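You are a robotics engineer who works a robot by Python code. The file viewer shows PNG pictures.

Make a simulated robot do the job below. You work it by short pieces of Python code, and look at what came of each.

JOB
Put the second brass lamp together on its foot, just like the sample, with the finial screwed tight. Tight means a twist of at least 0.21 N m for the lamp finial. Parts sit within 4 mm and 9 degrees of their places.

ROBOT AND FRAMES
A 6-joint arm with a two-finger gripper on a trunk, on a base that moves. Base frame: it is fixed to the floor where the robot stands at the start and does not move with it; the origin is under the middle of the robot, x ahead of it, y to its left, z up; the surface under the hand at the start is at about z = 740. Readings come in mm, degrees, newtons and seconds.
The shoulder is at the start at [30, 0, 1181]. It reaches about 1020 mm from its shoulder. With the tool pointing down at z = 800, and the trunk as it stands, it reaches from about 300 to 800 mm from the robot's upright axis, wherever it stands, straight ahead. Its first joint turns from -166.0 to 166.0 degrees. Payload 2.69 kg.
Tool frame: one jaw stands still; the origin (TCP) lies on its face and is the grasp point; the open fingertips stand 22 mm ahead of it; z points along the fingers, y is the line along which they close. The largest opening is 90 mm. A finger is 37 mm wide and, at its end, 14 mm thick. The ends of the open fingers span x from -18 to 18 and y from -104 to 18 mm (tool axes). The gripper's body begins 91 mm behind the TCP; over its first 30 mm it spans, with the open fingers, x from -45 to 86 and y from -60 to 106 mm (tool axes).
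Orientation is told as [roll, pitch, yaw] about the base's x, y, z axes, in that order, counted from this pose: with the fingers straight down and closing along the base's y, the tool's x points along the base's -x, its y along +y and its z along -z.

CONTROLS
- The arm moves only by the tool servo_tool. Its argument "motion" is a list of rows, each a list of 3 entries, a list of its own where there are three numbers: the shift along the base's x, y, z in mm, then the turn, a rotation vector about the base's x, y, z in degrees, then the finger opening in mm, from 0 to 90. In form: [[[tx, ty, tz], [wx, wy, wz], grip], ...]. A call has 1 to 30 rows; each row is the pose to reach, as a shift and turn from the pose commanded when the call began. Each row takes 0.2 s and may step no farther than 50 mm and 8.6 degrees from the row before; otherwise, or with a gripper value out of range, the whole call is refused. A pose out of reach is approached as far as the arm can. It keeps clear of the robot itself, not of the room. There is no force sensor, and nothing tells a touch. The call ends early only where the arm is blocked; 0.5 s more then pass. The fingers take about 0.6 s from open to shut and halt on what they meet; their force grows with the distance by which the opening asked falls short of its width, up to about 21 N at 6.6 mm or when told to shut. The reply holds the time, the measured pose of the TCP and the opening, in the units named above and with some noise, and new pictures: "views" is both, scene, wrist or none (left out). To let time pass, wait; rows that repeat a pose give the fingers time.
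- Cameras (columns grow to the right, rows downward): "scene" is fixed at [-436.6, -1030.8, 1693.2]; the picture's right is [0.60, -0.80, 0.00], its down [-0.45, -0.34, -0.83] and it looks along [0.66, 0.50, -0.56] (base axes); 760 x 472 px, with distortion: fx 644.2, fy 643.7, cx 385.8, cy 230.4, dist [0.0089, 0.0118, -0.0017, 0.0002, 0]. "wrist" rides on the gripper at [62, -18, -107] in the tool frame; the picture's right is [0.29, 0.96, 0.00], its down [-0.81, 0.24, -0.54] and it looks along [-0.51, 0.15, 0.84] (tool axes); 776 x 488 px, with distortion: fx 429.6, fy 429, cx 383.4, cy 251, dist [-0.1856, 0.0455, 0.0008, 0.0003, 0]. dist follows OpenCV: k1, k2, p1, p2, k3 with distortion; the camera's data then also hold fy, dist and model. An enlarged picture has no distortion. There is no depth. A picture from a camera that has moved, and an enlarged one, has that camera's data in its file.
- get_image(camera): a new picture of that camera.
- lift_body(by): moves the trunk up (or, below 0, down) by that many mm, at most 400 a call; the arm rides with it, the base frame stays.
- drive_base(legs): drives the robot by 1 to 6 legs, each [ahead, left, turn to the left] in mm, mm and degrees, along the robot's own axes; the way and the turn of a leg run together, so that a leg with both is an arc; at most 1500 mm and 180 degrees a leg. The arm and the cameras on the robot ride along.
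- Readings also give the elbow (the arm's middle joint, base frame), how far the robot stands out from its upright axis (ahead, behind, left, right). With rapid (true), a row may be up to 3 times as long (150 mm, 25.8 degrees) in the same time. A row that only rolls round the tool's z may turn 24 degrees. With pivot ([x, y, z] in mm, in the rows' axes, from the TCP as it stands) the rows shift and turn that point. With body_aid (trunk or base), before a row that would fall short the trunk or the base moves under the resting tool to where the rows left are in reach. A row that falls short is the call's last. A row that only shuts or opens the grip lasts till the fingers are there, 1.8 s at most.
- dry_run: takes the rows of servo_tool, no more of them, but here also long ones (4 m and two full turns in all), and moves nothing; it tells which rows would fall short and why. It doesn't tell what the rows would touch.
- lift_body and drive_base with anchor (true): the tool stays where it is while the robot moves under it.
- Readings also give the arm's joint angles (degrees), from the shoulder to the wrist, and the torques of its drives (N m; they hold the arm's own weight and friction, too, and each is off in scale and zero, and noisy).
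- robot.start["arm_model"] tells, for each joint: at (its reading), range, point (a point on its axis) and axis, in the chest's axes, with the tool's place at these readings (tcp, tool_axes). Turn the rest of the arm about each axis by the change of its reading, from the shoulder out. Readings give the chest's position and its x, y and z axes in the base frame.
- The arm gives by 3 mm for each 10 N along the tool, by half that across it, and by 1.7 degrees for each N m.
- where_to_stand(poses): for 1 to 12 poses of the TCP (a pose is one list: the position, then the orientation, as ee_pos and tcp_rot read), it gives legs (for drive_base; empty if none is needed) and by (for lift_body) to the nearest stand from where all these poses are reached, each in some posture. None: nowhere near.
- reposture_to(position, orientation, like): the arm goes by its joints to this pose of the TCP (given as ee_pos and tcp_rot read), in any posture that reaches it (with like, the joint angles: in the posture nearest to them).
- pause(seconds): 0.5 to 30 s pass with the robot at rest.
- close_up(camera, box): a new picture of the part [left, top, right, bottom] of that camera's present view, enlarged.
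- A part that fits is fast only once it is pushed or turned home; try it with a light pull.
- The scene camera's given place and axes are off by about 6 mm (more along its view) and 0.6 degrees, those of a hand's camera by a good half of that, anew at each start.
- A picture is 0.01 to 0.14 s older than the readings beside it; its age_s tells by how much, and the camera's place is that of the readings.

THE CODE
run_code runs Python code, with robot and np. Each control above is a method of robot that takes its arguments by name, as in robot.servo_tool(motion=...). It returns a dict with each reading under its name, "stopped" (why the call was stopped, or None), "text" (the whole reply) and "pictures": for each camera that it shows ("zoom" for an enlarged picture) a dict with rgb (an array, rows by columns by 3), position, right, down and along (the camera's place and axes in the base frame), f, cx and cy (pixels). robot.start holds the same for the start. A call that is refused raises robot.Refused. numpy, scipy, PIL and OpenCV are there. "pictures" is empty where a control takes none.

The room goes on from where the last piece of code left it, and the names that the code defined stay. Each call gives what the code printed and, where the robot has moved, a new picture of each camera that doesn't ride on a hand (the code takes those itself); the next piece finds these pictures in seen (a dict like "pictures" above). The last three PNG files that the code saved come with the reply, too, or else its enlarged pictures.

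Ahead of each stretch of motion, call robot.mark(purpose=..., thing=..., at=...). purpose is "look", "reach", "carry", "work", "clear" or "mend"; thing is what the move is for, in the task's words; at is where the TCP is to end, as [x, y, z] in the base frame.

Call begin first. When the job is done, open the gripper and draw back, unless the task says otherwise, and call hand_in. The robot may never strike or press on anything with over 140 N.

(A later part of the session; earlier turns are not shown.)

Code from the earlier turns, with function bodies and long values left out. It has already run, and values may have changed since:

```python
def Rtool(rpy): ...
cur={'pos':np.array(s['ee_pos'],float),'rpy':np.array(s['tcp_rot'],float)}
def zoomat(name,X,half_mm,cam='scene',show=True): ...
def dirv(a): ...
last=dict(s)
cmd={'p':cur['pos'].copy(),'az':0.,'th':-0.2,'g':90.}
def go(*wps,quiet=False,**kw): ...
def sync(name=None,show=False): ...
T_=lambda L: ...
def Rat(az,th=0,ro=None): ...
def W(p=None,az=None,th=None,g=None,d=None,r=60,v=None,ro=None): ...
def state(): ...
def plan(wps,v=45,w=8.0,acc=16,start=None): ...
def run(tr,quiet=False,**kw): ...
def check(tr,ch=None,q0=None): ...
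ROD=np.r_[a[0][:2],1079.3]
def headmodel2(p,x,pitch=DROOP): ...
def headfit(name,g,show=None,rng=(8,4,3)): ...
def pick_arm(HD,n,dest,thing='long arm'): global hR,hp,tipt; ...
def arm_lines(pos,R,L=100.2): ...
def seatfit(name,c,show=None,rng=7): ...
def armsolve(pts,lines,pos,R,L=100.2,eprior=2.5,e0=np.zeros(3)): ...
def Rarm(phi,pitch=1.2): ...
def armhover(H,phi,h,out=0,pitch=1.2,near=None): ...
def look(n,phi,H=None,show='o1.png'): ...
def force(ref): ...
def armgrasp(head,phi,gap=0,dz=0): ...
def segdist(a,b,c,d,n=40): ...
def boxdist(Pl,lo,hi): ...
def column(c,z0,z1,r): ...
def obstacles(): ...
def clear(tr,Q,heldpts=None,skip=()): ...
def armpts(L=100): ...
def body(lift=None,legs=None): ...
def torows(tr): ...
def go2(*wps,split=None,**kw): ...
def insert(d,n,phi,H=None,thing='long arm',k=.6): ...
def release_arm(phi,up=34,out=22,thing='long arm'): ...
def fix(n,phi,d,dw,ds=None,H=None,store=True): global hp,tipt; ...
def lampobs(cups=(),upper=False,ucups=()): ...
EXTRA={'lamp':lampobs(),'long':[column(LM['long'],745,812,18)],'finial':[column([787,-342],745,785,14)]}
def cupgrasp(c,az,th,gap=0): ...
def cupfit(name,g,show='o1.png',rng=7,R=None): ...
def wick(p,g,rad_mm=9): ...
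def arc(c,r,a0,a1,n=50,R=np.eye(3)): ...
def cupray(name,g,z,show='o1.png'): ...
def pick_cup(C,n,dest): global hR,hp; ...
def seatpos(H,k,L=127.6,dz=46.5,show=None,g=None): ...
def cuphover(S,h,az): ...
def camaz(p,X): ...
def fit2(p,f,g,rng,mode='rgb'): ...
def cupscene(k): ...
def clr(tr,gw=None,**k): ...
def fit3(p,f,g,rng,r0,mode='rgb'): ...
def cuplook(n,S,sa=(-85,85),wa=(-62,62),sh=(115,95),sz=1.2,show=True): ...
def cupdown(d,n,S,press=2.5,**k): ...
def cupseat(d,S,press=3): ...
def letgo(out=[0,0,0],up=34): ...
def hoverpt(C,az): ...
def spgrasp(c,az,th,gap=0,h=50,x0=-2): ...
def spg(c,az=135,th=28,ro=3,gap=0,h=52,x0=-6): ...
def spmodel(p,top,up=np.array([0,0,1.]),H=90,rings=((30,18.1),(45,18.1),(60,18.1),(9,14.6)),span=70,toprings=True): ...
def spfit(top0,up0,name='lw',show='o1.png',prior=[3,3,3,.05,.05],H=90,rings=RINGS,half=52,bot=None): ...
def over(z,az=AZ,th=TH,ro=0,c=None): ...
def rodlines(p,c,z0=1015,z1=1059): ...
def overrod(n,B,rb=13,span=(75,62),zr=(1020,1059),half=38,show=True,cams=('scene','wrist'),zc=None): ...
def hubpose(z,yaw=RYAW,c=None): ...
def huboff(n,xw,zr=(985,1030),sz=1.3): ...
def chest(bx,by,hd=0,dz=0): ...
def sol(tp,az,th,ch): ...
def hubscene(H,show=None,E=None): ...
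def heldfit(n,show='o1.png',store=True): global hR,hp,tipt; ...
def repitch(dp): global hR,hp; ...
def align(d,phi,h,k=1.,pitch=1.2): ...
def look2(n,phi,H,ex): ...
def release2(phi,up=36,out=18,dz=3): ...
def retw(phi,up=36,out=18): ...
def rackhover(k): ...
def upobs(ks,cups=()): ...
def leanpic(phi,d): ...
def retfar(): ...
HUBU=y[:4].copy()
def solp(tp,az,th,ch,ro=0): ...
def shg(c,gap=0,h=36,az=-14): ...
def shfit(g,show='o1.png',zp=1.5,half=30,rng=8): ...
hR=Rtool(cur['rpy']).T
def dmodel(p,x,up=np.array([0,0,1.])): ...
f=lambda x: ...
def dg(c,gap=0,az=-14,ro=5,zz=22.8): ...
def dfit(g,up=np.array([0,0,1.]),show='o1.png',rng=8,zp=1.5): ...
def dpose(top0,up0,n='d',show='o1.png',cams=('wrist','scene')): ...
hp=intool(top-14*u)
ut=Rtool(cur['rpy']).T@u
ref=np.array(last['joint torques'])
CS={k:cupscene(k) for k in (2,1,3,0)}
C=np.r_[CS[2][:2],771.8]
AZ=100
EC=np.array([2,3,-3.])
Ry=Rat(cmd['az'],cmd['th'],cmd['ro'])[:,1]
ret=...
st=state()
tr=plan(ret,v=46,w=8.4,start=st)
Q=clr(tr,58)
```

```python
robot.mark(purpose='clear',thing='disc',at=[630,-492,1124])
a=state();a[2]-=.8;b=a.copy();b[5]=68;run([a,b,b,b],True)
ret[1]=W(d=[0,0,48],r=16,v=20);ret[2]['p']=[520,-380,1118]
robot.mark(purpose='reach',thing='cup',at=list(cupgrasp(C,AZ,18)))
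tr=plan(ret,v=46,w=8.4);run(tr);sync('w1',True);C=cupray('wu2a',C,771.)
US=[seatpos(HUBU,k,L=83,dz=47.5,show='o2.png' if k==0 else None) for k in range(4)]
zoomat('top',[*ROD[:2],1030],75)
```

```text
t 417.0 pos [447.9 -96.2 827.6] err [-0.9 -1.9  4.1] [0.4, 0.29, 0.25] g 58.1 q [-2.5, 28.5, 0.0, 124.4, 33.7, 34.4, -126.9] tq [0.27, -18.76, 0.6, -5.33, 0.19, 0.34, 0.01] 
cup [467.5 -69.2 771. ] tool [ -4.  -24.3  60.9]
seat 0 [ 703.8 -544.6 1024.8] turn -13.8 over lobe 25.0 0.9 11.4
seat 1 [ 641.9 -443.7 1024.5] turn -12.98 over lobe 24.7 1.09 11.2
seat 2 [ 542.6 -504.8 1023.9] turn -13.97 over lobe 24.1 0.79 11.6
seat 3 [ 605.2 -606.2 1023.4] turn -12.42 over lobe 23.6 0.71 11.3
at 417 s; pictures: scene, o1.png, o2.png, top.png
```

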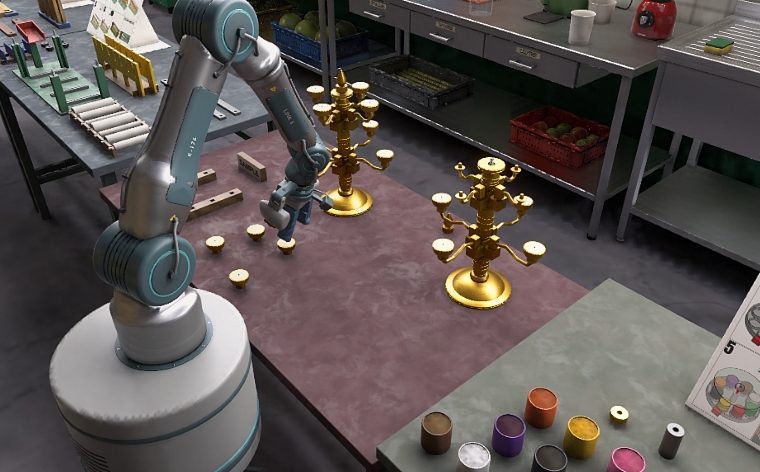

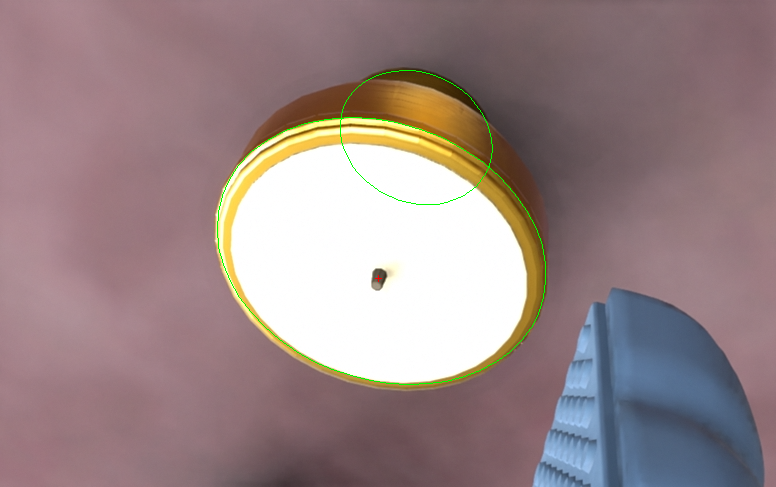

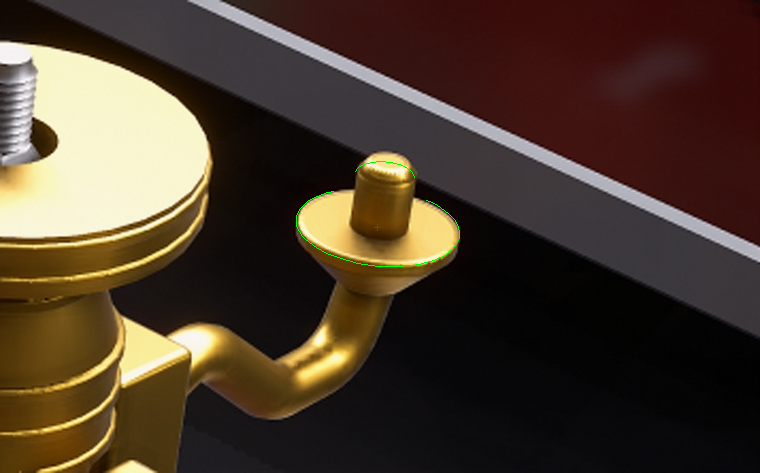

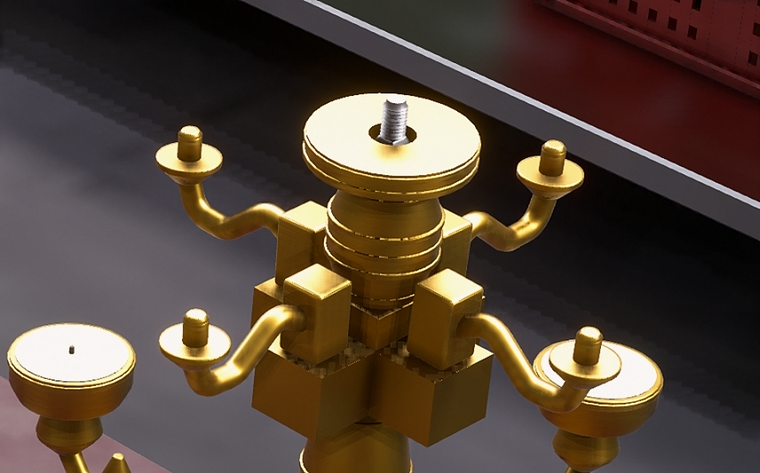

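```python
C=cupray('wu2a',C,771.8,None)
pick_cup(C,'u2',US[0]+[0,22,34]);cmd_az0=cur['rpy'][2];rpy0=cur['rpy'].copy();print(hp)
EL=np.array([.6,1.4,-3.5])
tp,a,t,r=cuphover(US[0],6,-10);print(tp,a,t,r);tp=tp+EL
wps=[W(d=[0,0,50],r=30,v=25),W([500,-220,1030],az=60,r=110),W([690,-400,1125],az=0,r=70),W(tp+[10,30,22],az=a,th=t,ro=r,r=20,v=30),W(tp,v=10)]
tr=plan(wps,v=44,w=8.4);Q=clr(tr,43,heldpts=np.array([hp+hR@[0,0,-20],hp+hR@[0,0,-8]]));print(np.c_[tr[::2,:4],Q[::2,3:]].round())
```

```text
cup [467.6 -69.9 771.8] tool [ -3.5 -24.3  59.9]
t 418.4 pos [444.8 -78.3 772.5] err [-0.3 -2.7  3.7] [0.29, 0.3, 0.12] g 58.1 q [-5.1, 35.6, 0.0, 124.9, 42.4, 27.8, -134.2] tq [0.33, -21.54, 0.81, -3.81, 0.27, 0.16, 0.02] 
cup [469.3 -71.9 771.8] tool [ -1.6 -25.2   1.2]
t 419.5 pos [444.4 -78.6 772.8] err [-0.7 -3.1  4. ] [0.24, 0.43, 0.13] g 42.9 q [-5.0, 35.6, 0.0, 124.9, 42.1, 28.0, -133.9] tq [-0.23, -19.9, 0.55, -4.27, 0.16, 0.43, 0.07] 
cup [466.6 -72.2 771.8] tool [ -2.1 -22.9   1.6]
[ -2.1 -22.9   1.6]
[ 705.3 -521.6 1072.6] -9.873252646705708 18.316207883075 0.3828887093358508
rows 22 err 0.0 min [  -5.7   12.2    0.    52.6    5.6   28.1 -131.9] max [ 27.7  43.3   0.  124.7  40.9  67.7 -17.2] step [3.2 4.3 0.  8.  3.5 3.7 9.3]
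clearances under 40 mm: {('disc', 'fingers'): (28, 21), ('up', 'fingers'): (6, 21), ('up', 'held'): (1, 21), ('short', 'fingers'): (40, 21)}
[[ 445.  -76.  780.  100.  125.   41.   28. -132.]
 [ 450.  -88.  836.   97.  125.   34.   34. -122.]
 [ 468. -135.  906.   83.  123.   28.   40. -108.]
 [ 488. -184.  975.   70.  118.   24.   48.  -94.]
 [ 524. -238. 1032.   54.  109.   21.   53.  -78.]
 [ 573. -289. 1067.   37.   98.   17.   56.  -62.]
 [ 626. -339. 1093.   20.   85.   13.   59.  -44.]
 [ 676. -392. 1115.    4.   70.    8.   64.  -26.]
 [ 705. -451. 1106.   -6.   58.    6.   67.  -19.]
 [ 713. -496. 1086.  -10.   53.    6.   68.  -17.]
 [ 708. -514. 1074.  -10.   53.    6.   66.  -19.]]
at 420 s; pictures: scene, 1101_zoom.png, 1104_zoom.png, 1107_zoom.png
```

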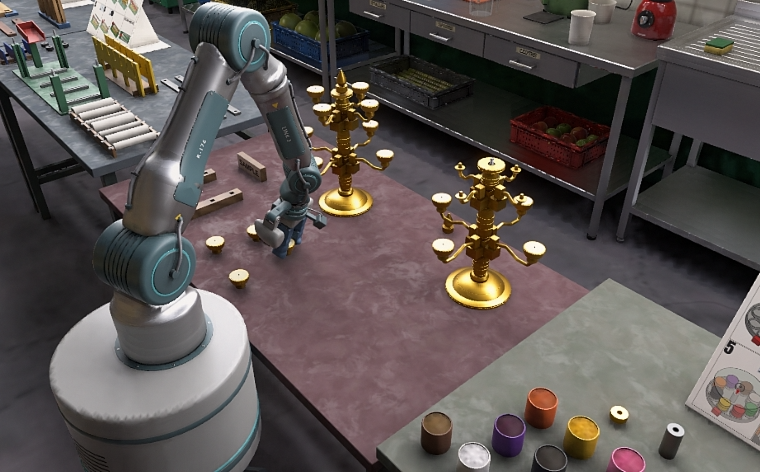

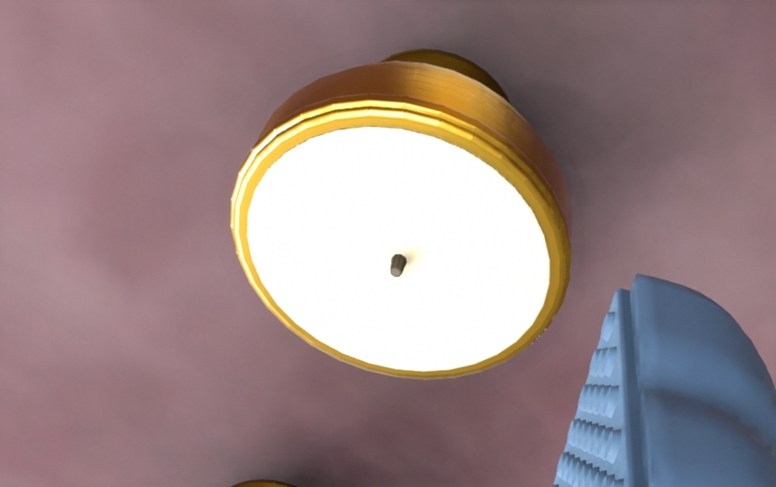

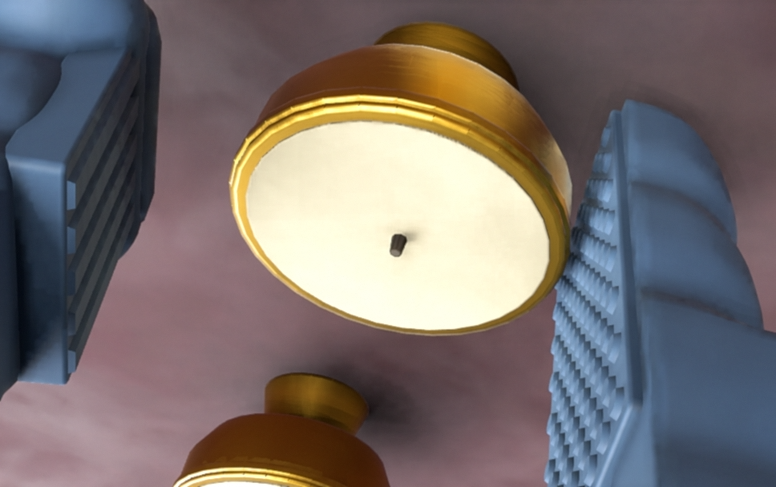

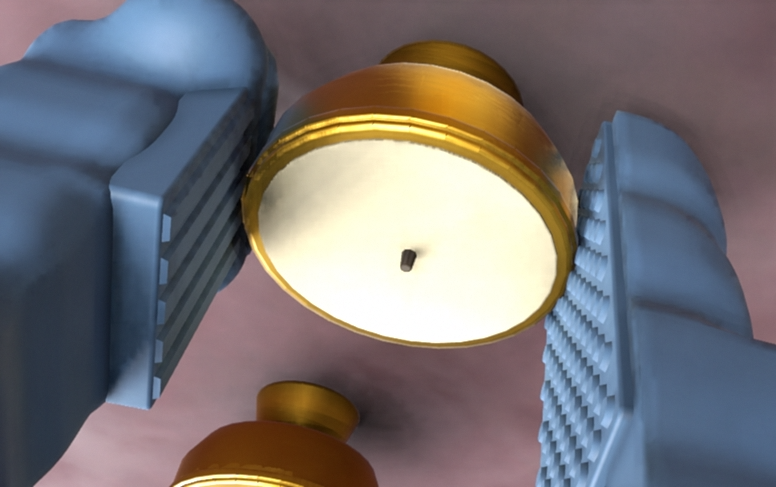

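```python
run(tr);sync();d=cuplook('u0',US[0],sa=(-85,55))
```

```text
t 425.1 pos [ 704.  -522.8 1073.4] err [-1.9 -2.6  4.3] [0.31, -0.29, 0.3] g 42.9 q [28.2, 42.4, 0.0, 54.2, 7.1, 65.9, -20.4] tq [-0.12, -30.22, 1.0, -9.22, 0.19, -0.63, 0.08] 
scene seat [ 0.  -0.1  0.1] 10.95 0.5 stem [ 0.6 -0.7  0. ] 0.31 lateral 1.32
wrist seat [0.3 0.5 0.2] 10.88 0.59 stem [-0.1 -0.2 -0.1] 0.28 lateral 1.94
stem-seat [-1.  -1.8 16.4] expected [-1.  -1.  16.7] res [-0.2  0.9 -0.  -0.6  0.7  0.  -0.3]
at 425 s; pictures: scene, o1.png
```

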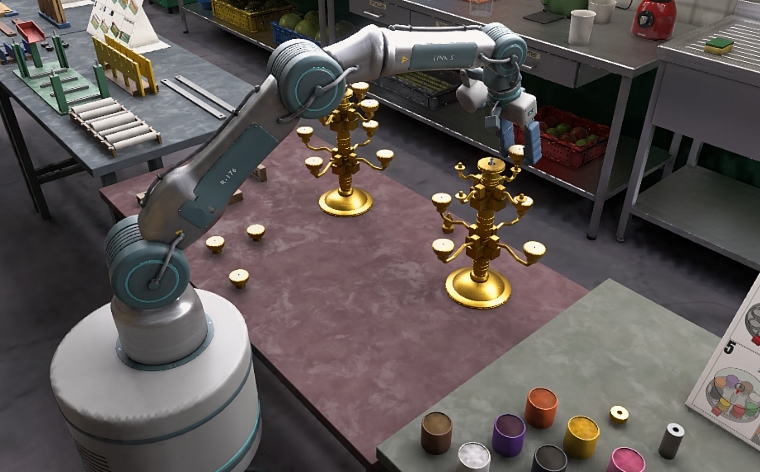

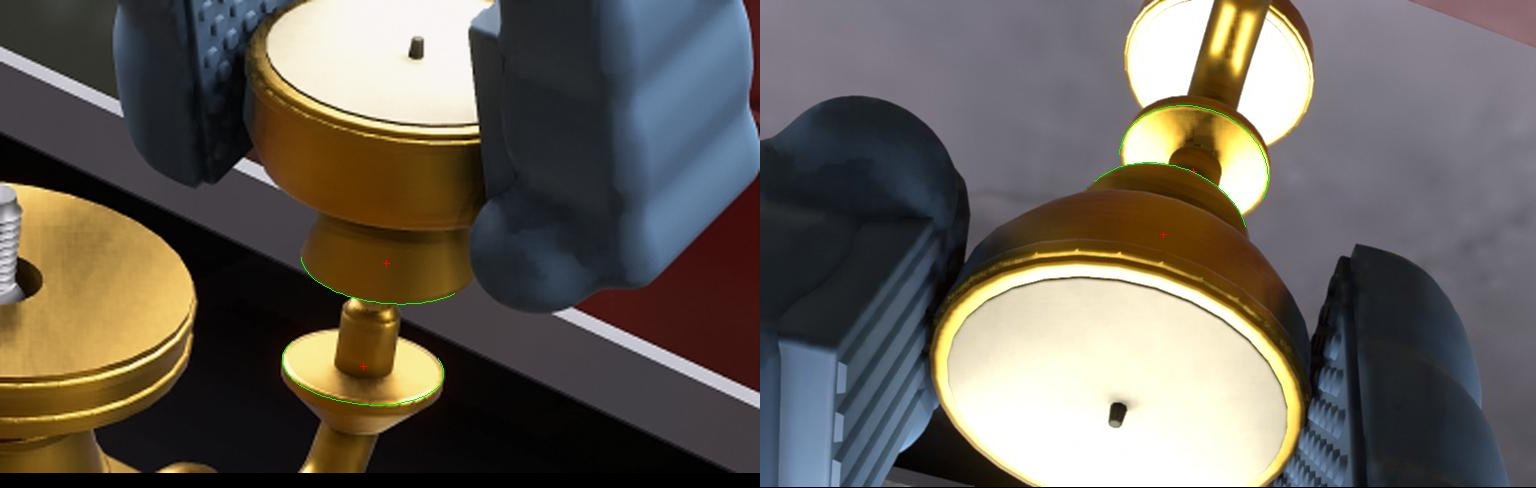

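```python
d=cupdown(d*[.9,.6,1],'u0b',US[0],sa=(-85,55))
```

```text
t 425.9 pos [ 706.  -522.  1068.7] err [-0.8 -2.8  4.4] [0.41, -0.14, 0.23] g 42.9 q [28.1, 42.4, 0.0, 54.8, 7.1, 65.3, -20.4] tq [-0.89, -30.13, 1.24, -9.42, 0.14, -0.76, 0.2] 
scene seat [ 0.  -0.1  0.1] 10.95 0.57 stem [-0.1  0.3  0.1] 0.26 lateral 0.1
wrist seat [1.1 0.4 1.1] 11.14 0.37 stem [-0.1 -0.3 -0.2] 0.37 lateral 0.84
stem-seat [-1.  -0.6 12.3] expected [ 0.9 -0.1 12. ] res [ 0.1  1.2 -0.3 -0.6  1.2 -0.6 -0.2]
at 426 s; pictures: scene, o1.png
```

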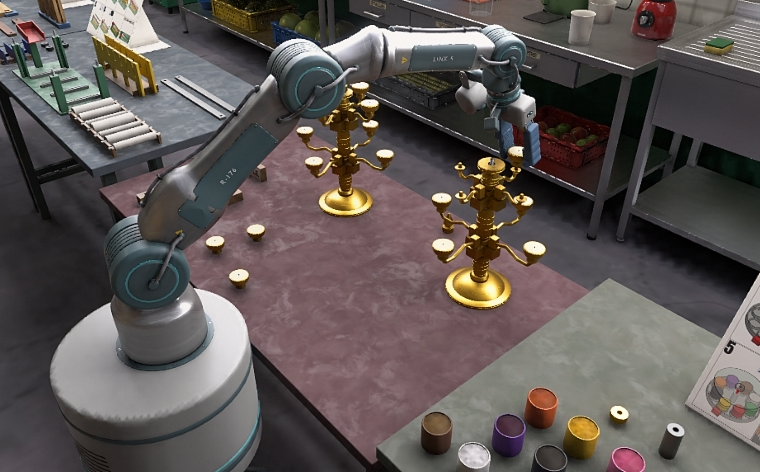

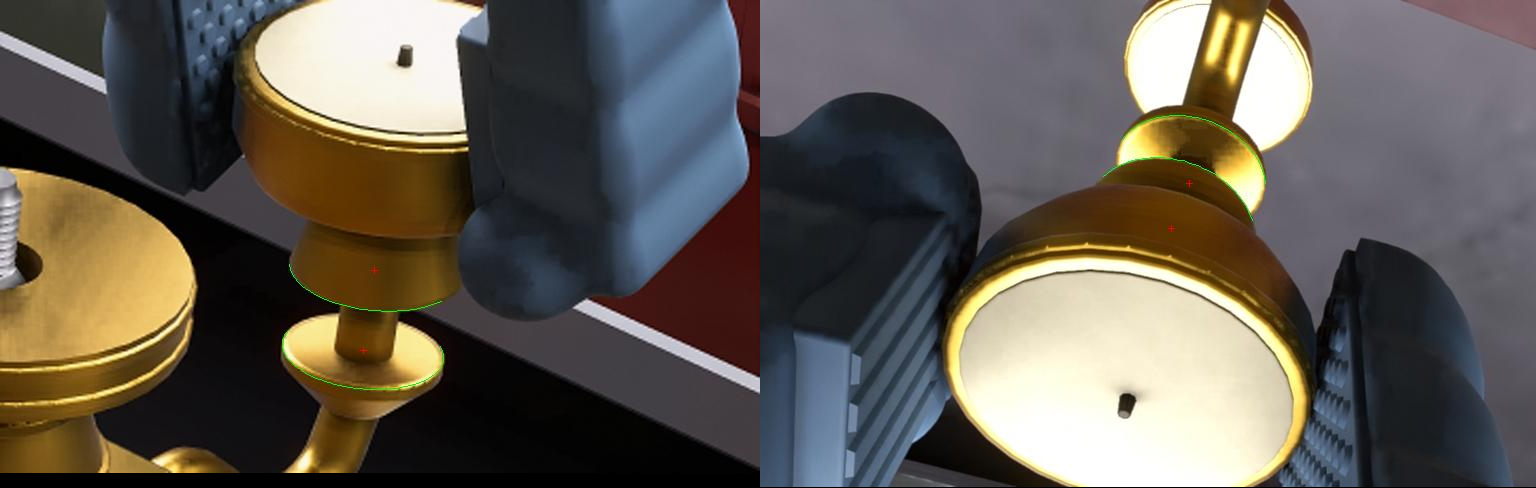

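```python
cupseat(np.array([-1.,-.4,12.3]),US[0],press=2.5)
```

```text
t 426.7 pos [ 706.7 -523.  1060.5] err [-0.9 -4.2  3.9] [0.36, -0.16, 0.3] g 42.9 q [28.1, 42.8, 0.0, 55.4, 7.2, 64.4, -20.5] tq [1.21, -30.25, 1.12, -9.35, 0.1, -1.2, 0.01] 
force -0.15990437062647944
t 427.3 pos [ 707.  -523.1 1056. ] err [-0.5 -4.3  6.5] [0.19, -0.32, 0.31] g 42.9 q [28.0, 42.7, 0.0, 56.3, 7.1, 63.4, -20.6] tq [1.49, -26.75, 0.95, -8.01, -0.24, -0.56, 0.06] 
force 4.5010188987455875
at 427 s; pictures: scene, s1.png, w1z.png
```

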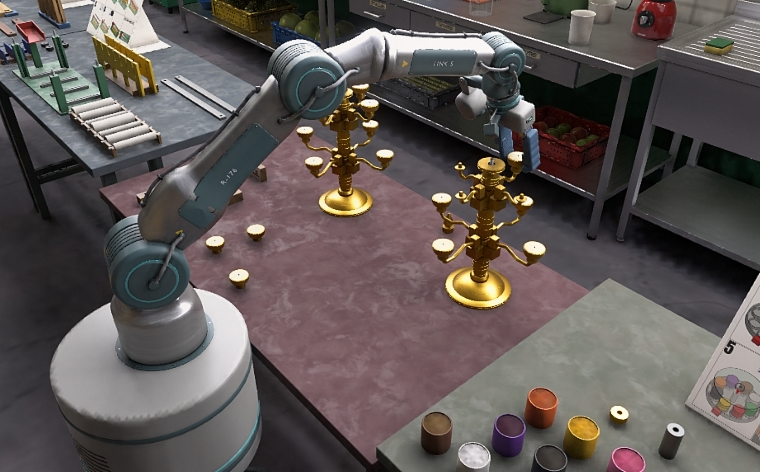

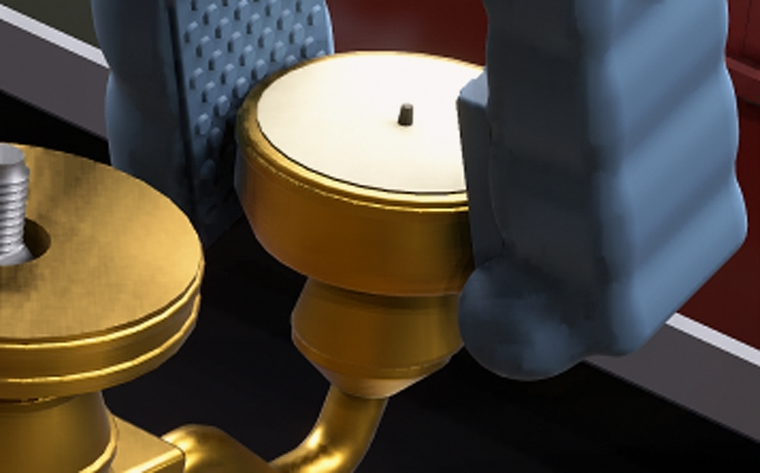

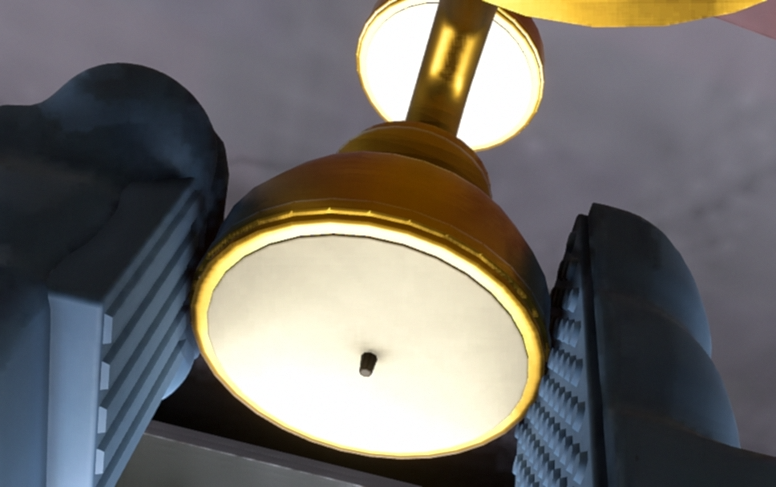

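```python
EXTRA['up']=upobs((0,1,2,3),(0,))
def toCup(k,AZ,via,out=[4,0,0],up=50):
    C=np.r_[CS[k][:2],771.8]+[1.2,1.5,0];mid=via+[W(hoverpt(C,AZ)+EC+[0,0,50],az=AZ,th=18,ro=0,g=58,r=30),W(hoverpt(C,AZ)+EC,v=22)]
    Ry=Rat(cmd['az'],cmd['th'])[:,1];st=state();st[5]=56
    tr=plan([W(d=3*Ry+[0,0,4],r=2,v=5),W(d=np.array(out)+[0,0,up],r=18,v=22)]+mid,v=46,w=8.4,start=st);Q=check(tr);clear(tr[4:],Q[4:]);print(np.c_[tr[::2,:4],Q[::2,3:]].round());return C,mid
C,mid=toCup(1,105,[W([680,-390,1125],az=4,r=60),W([490,-170,1030],az=62,r=110)])
```

```text
rows 21 err 0.0 min [ -16.2   10.2    0.    48.9    6.    32.4 -119.3] max [ 27.2  43.7   0.  121.1  35.   69.9 -18.5] step [4.3 5.  0.  8.5 2.4 3.6 8.5]
clearances under 40 mm: {('up', 'fingers'): (37, 0), ('disc', 'fingers'): (32, 0), ('sample', 'fingers'): (31, 11)}
[[ 708. -516. 1054.  -10.   56.    6.   64.  -19.]
 [ 711. -515. 1094.  -10.   49.    6.   70.  -18.]
 [ 693. -442. 1116.   -2.   61.    7.   67.  -23.]
 [ 655. -362. 1112.   12.   77.   11.   62.  -34.]
 [ 601. -298. 1085.   28.   92.   15.   57.  -51.]
 [ 547. -236. 1058.   45.  105.   19.   54.  -66.]
 [ 503. -172. 1022.   61.  114.   22.   51.  -80.]
 [ 473. -106.  972.   78.  120.   25.   46.  -93.]
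 [ 455.  -39.  912.   94.  121.   28.   41. -105.]
 [ 443.    6.  854.  105.  121.   32.   36. -115.]
 [ 443.    6.  821.  105.  121.   35.   32. -119.]]
at 427 s; pictures: none, as the robot has not moved
```

```python
mid[1]['p']=[465,-170,1030]
w0=letgo([4,0,0],50);robot.mark(purpose='reach',thing='cup',at=list(cupgrasp(C,105,18)))
run(plan(w0+mid,v=46,w=8.4));sync();C=cupray('wu1a',C,771.5);US[2]=seatpos(HUBU,2,L=83,dz=47.5,show='o2.png')
```

```text
t 433.8 pos [443.7   5.4 826.2] err [ 0.3 -0.6  4.8] [0.2, 0.09, 0.1] g 58.1 q [-15.8, 29.9, 0.0, 121.7, 35.1, 33.0, -119.8] tq [-0.03, -20.27, 0.56, -5.35, 0.34, 0.22, 0.0] 
cup [466.   32.1 771.5] tool [ -1.8 -28.5  58.2]
seat 2 [ 542.7 -504.4 1023.8] turn -14.26 over lobe 24.0 0.73 11.6
at 434 s; pictures: scene, o1.png, o2.png
```

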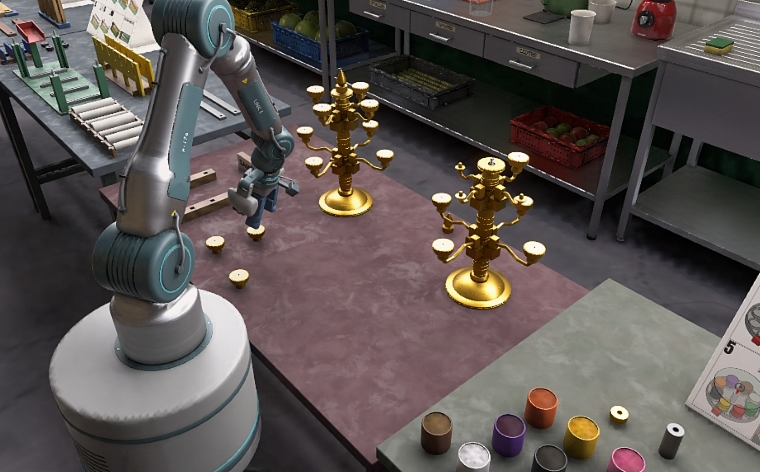

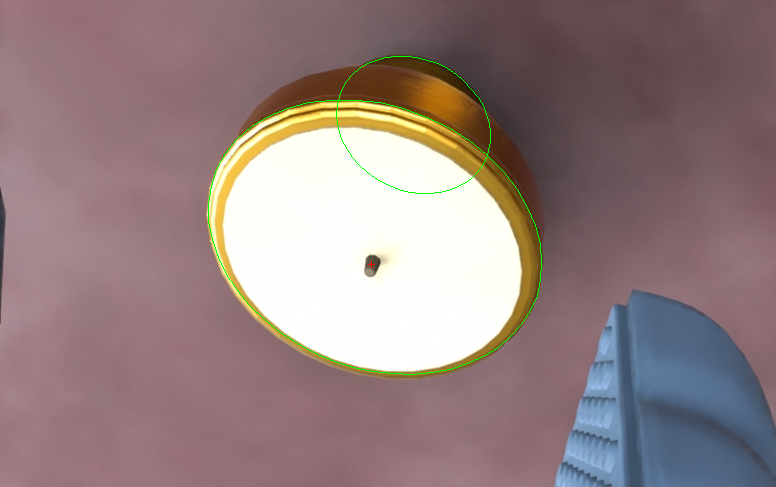

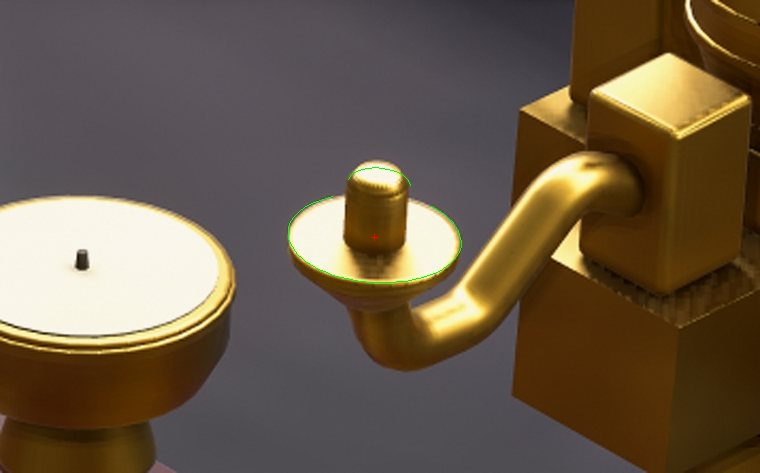

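```python
pick_cup(C,'u1',US[2]+[0,22,34]);cmd_az0=cur['rpy'][2];rpy0=cur['rpy'].copy();print(hp)
EL=np.array([1.6,2.4,-4])
tp,a,t,r=cuphover(US[2],6,-5);print(tp,a,t,r);tp=tp+EL
wps=[W(d=[0,0,50],r=30,v=25),W([455,-200,1010],az=55,r=120),W(tp+[-16,50,26],az=a+4,th=t,ro=r,r=30,v=36),W(tp,az=a,v=11)]
tr=plan(wps,v=44,w=8.4);Q=clr(tr,43,heldpts=np.array([hp+hR@[0,0,-20],hp+hR@[0,0,-8]]));print(np.c_[tr[::2,:4],Q[::2,3:]].round())
```

```text
t 435.1 pos [441.5  20.6 770.8] err [-1.5 -2.5  3. ] [-0.04, 0.29, 0.16] g 58.1 q [-17.7, 37.3, 0.0, 120.7, 42.3, 27.7, -126.2] tq [-0.27, -22.83, 1.01, -4.51, 0.24, 0.11, 0.01] 
cup [464.4  31.2 771.5] tool [ -4.4 -24.9   0.6]
t 436.1 pos [441.8  20.4 770.9] err [-1.2 -2.7  3. ] [-0.02, 0.48, 0.19] g 42.4 q [-17.7, 37.4, 0.0, 120.5, 41.7, 27.9, -125.5] tq [-0.27, -21.21, 0.85, -4.32, 0.28, 0.11, -0.02] 
cup [462.6  30.5 771.5] tool [ -4.4 -22.8   0.6]
[ -4.4 -22.8   0.6]
[ 540.3 -481.3 1070. ] -4.848049247259468 18.100789273340773 0.4648784173552708
rows 22 err 0.0 min [ -18.1    5.3    0.    95.    11.3   28.2 -123.9] max [ 32.7  36.9   0.  126.2  40.8  52.3 -33.7] step [4.3 4.8 0.  3.7 3.2 2.5 6.2]
clearances under 40 mm: {('up', 'fingers'): (4, 21), ('up', 'held'): (0, 21), ('disc', 'fingers'): (29, 21), ('short', 'fingers'): (37, 21)}
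[[ 443.   23.  778.  105.  120.   41.   28. -124.]
 [ 444.    6.  832.  101.  122.   35.   32. -116.]
 [ 447.  -59.  888.   87.  125.   32.   35. -105.]
 [ 451. -124.  944.   72.  126.   27.   40.  -93.]
 [ 459. -190.  992.   57.  124.   24.   45.  -82.]
 [ 472. -252. 1026.   42.  119.   21.   48.  -71.]
 [ 489. -309. 1049.   28.  114.   18.   49.  -60.]
 [ 506. -364. 1069.   15.  108.   15.   51.  -49.]
 [ 523. -419. 1087.    2.  101.   12.   52.  -37.]
 [ 534. -453. 1079.   -3.   97.   11.   52.  -34.]
 [ 539. -471. 1070.   -4.   96.   11.   51.  -34.]]
at 436 s; pictures: scene, 1139_zoom.png, 1142_zoom.png
```

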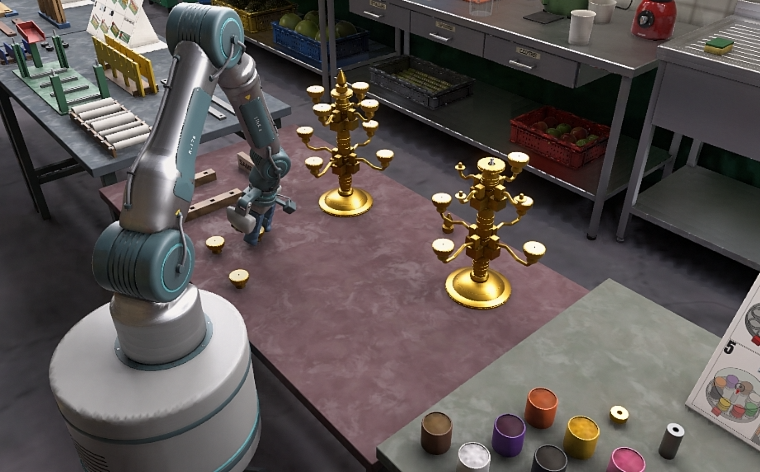

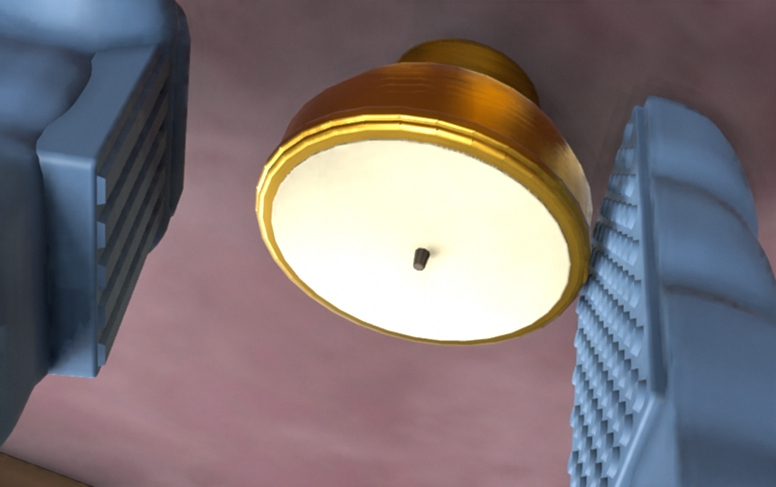

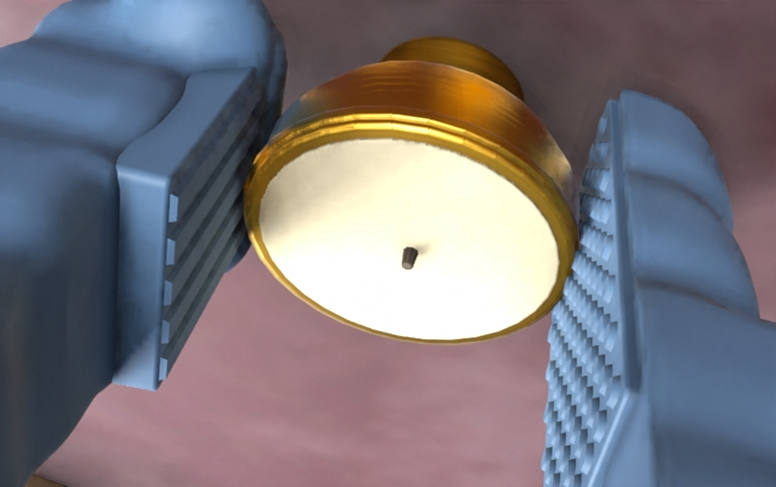

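```python
run(tr);sync();d=cuplook('u2',US[2],sa=(-85,55))
```

```text
t 441.0 pos [ 540.9 -483.8 1070.4] err [-0.9 -4.8  4.5] [0.28, -0.56, 0.36] g 42.4 q [33.5, 17.9, 0.0, 94.9, 12.4, 51.5, -35.3] tq [-0.15, -20.2, 1.41, -9.24, 0.24, -0.65, 0.14] 
scene seat [-0.2  0.  -0.3] 10.87 0.64 stem [-0.1  0.  -0.1] 0.26 lateral 2.6
wrist seat [-0.4 -1.3 -0.9] 11.11 0.52 stem [-0.1 -0.3 -0.2] 0.5 lateral 1.22
stem-seat [ 2.7 -1.5 15.4] expected [ 1.1 -2.3 16.4] res [-0.1  0.2  0.1 -0.1  0.2  0.5  0.3]
at 441 s; pictures: scene, o1.png
```

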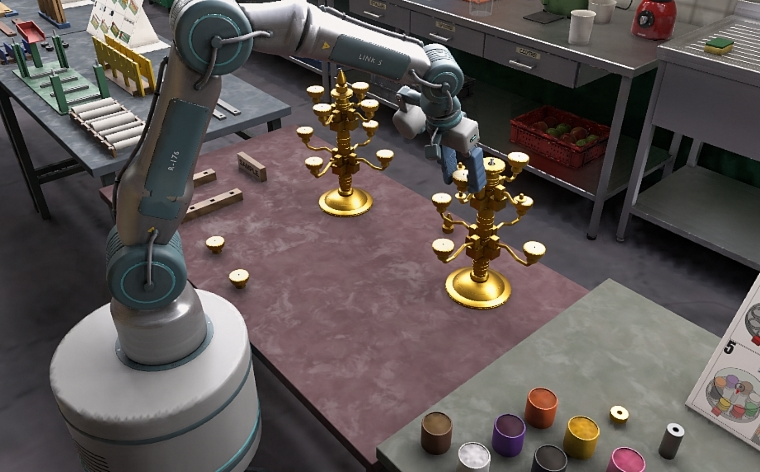

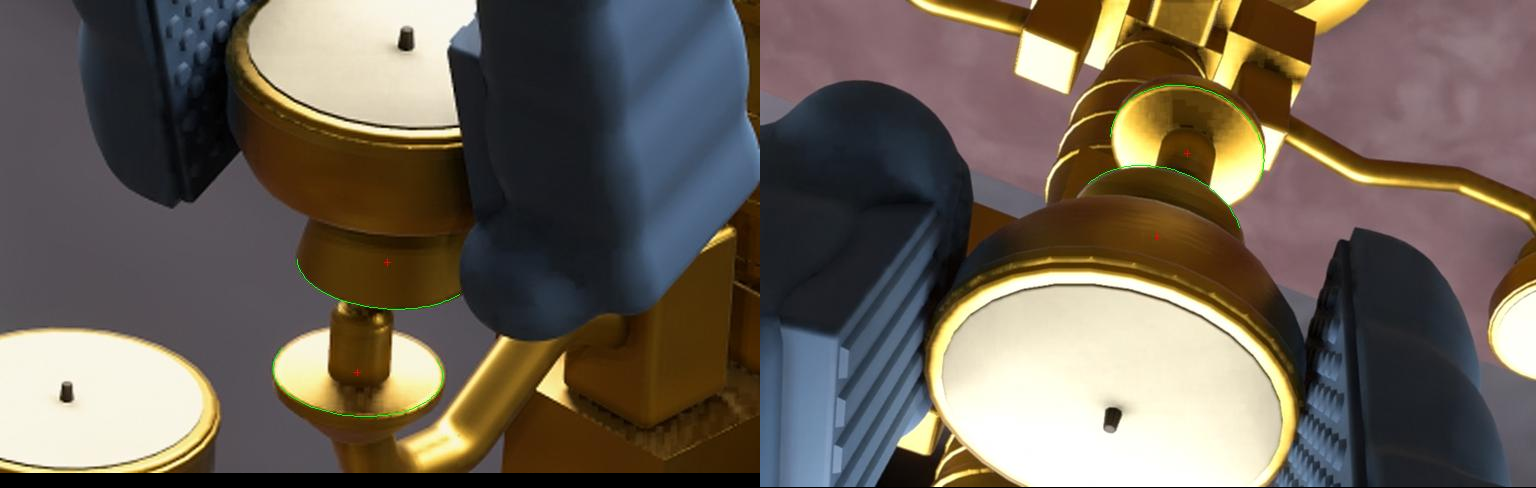

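```python
d=cupdown(d*[.95,.5,1],'u2b',US[2],sa=(-85,55))
```

```text
t 442.6 pos [ 538.6 -481.7 1066.2] err [-0.7 -3.5  4. ] [0.26, -0.63, 0.4] g 42.4 q [33.5, 17.5, 0.0, 96.2, 12.5, 50.6, -35.5] tq [-0.43, -19.74, 0.79, -9.41, 0.22, -0.56, 0.07] 
scene seat [-0.2  0.  -0.2] 10.87 0.7 stem [-0.7  0.5 -0.4] 0.26 lateral -0.97
wrist seat [ 0.6 -1.6  0.2] 11.36 0.48 stem [-0.1 -0.3 -0.2] 0.27 lateral -0.92
stem-seat [-0.6  0.9 10.8] expected [-1.1 -0.2 12.1] res [-0.3  0.4  0.3 -0.6 -0.1  0.2  0.4]
at 443 s; pictures: scene, o1.png
```

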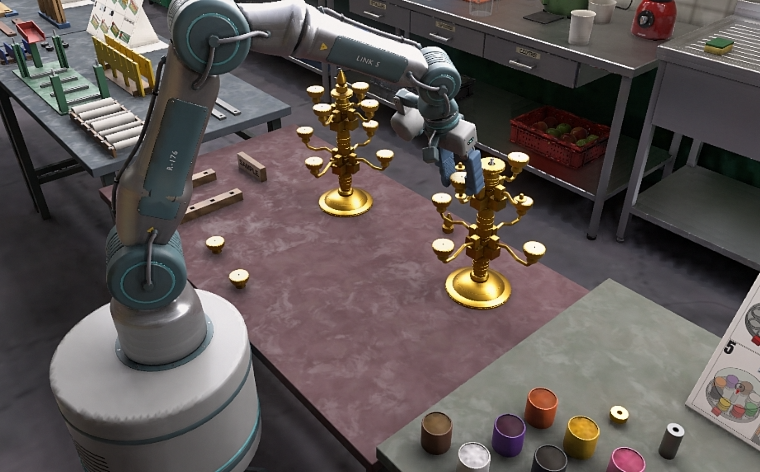

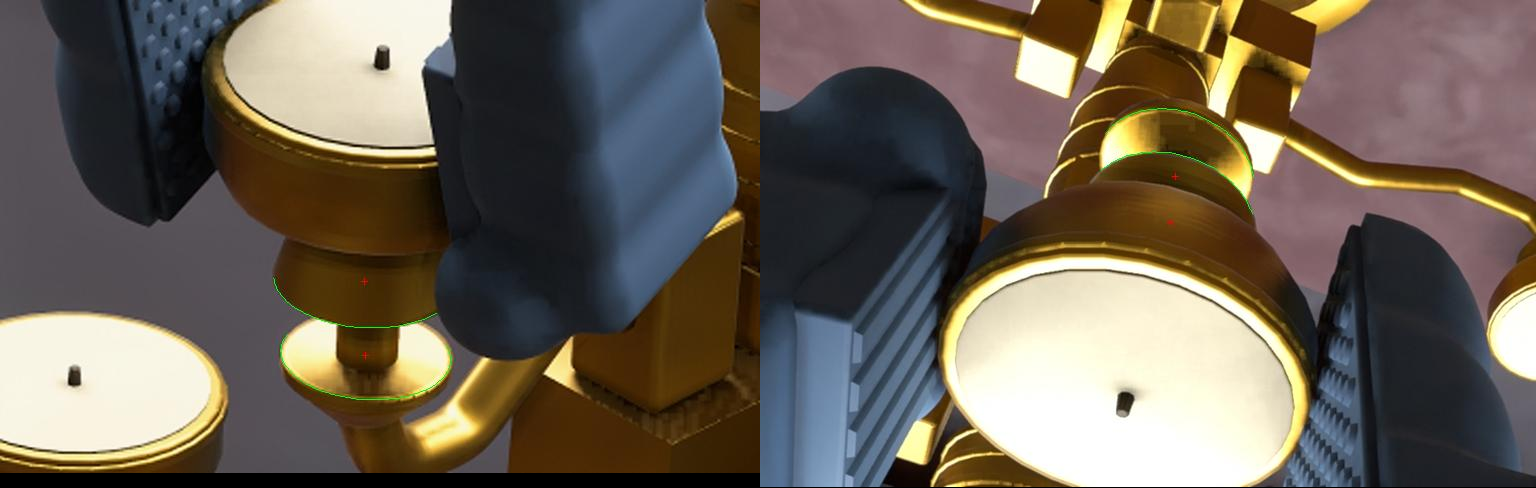

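```python
cupseat(np.array([0,.5,10.9]),US[2],press=2.5)
```

```text
t 443.4 pos [ 537.8 -482.  1059.8] err [-1.5 -3.4  4. ] [0.23, -0.68, 0.42] g 42.4 q [33.6, 17.7, 0.0, 96.9, 12.8, 49.7, -36.0] tq [0.25, -20.1, 0.58, -9.0, 0.19, -0.43, 0.1] 
force -0.6197247419028036
t 444.0 pos [ 537.8 -481.7 1053.7] err [-1.5 -3.1  5. ] [0.14, -0.63, 0.43] g 42.4 q [33.5, 17.9, 0.0, 97.6, 12.8, 48.7, -36.1] tq [-0.29, -19.36, 0.85, -7.68, 0.42, -0.26, 0.09] 
force 0.6541700459609776
at 444 s; pictures: scene, s1.png, w1z.png
```

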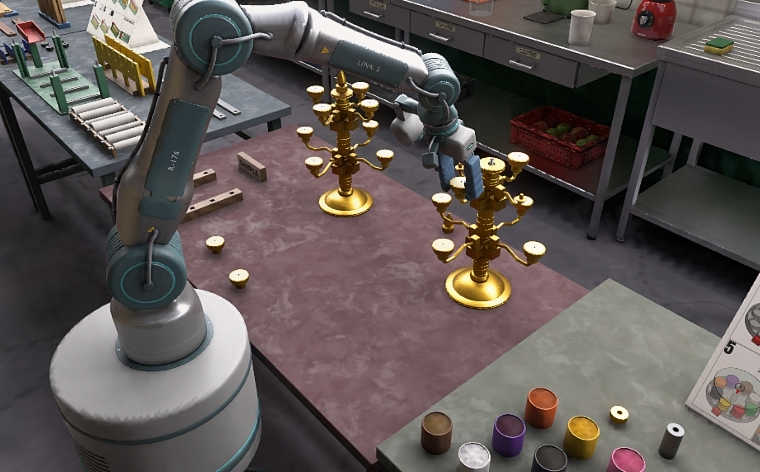

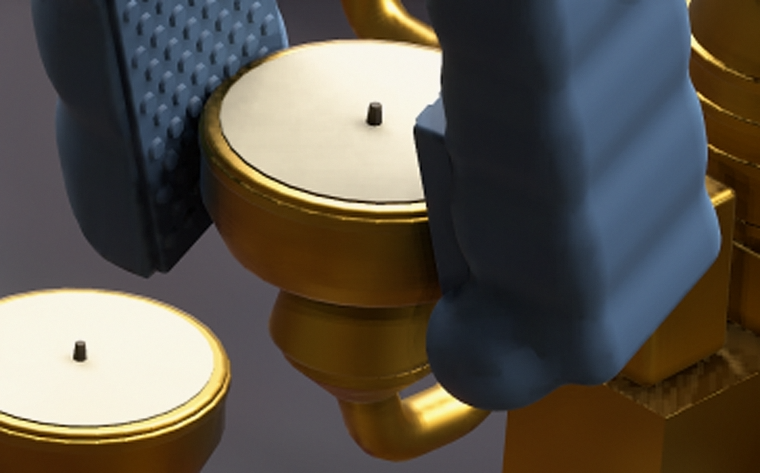

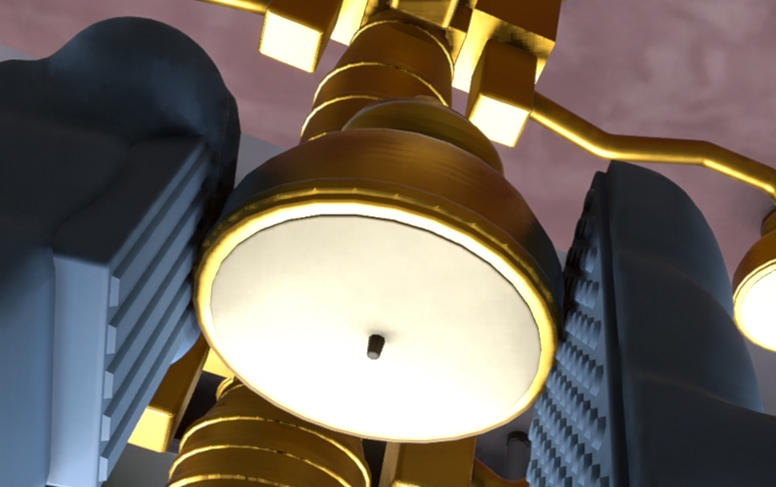

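```python
EXTRA['up']=upobs((0,1,2,3),(0,2))
C,mid=toCup(3,135,[W([450,-370,1085],az=35,r=60),W([375,-210,980],az=95,r=90)],out=[-12,0,0],up=48)
t2=plan([W(cupgrasp(C,135,18)+EC)],start=np.r_[hoverpt(C,135)+EC,135,18,58,0]);check(t2,q0=[-15,25,0,143,30,28,-160])
```

```text
rows 23 err 0.0 min [  -6.     2.9    0.    95.1   10.9   31.1 -154.4] max [ 33.1  21.6   0.  141.9  27.5  59.1 -33.6] step [4.6 4.2 0.  3.7 2.4 4.7 9.1]
clearances under 40 mm: {('up', 'fingers'): (19, 0)}
[[ 539. -476. 1054.   -5.   97.   11.   49.  -34.]
 [ 529. -475. 1092.   -5.   95.   11.   54.  -34.]
 [ 500. -438. 1095.    9.  101.   15.   56.  -49.]
 [ 468. -395. 1089.   26.  107.   18.   58.  -66.]
 [ 442. -352. 1073.   42.  113.   20.   59.  -82.]
 [ 421. -308. 1045.   58.  119.   21.   59.  -96.]
 [ 401. -265. 1016.   74.  124.   21.   58. -109.]
 [ 379. -222.  986.   91.  129.   21.   55. -120.]
 [ 354. -179.  947.  107.  134.   21.   51. -131.]
 [ 325. -136.  904.  123.  138.   21.   45. -141.]
 [ 304. -106.  853.  135.  141.   24.   36. -150.]
 [ 304. -105.  821.  135.  142.   27.   31. -154.]]
rows 4 err 0.0 min [  -8.8   22.8    0.   142.1   28.9   22.8 -165. ] max [  -6.4   30.3    0.   142.7   39.6   29.8 -155.6] step [1.  3.1 0.  0.4 4.7 3.  4.1]
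at 444 s; pictures: none, as the robot has not moved
```

```python
w0=letgo([-12,0,0],50);robot.mark(purpose='reach',thing='cup',at=list(cupgrasp(C,135,18)))
run(plan(w0+mid,v=46,w=8.4));sync();C=cupray('wu3a',C,771.5);US[3]=seatpos(HUBU,3,L=83,dz=47.5,show='o2.png')
```

```text
t 450.7 pos [ 302.9 -107.4  825.1] err [-0.9 -1.9  3.6] [-0.03, 0.46, -0.03] g 57.8 q [-5.1, 20.6, 0.0, 142.0, 26.5, 32.3, -154.1] tq [0.47, -14.01, 0.69, -3.93, 0.0, 0.46, 0.01] 
cup [307.9 -72.5 771.5] tool [ -3.3 -28.5  57.3]
seat 3 [ 604.7 -606.  1023.3] turn -12.78 over lobe 23.5 0.91 11.2
at 451 s; pictures: scene, o1.png, o2.png
```

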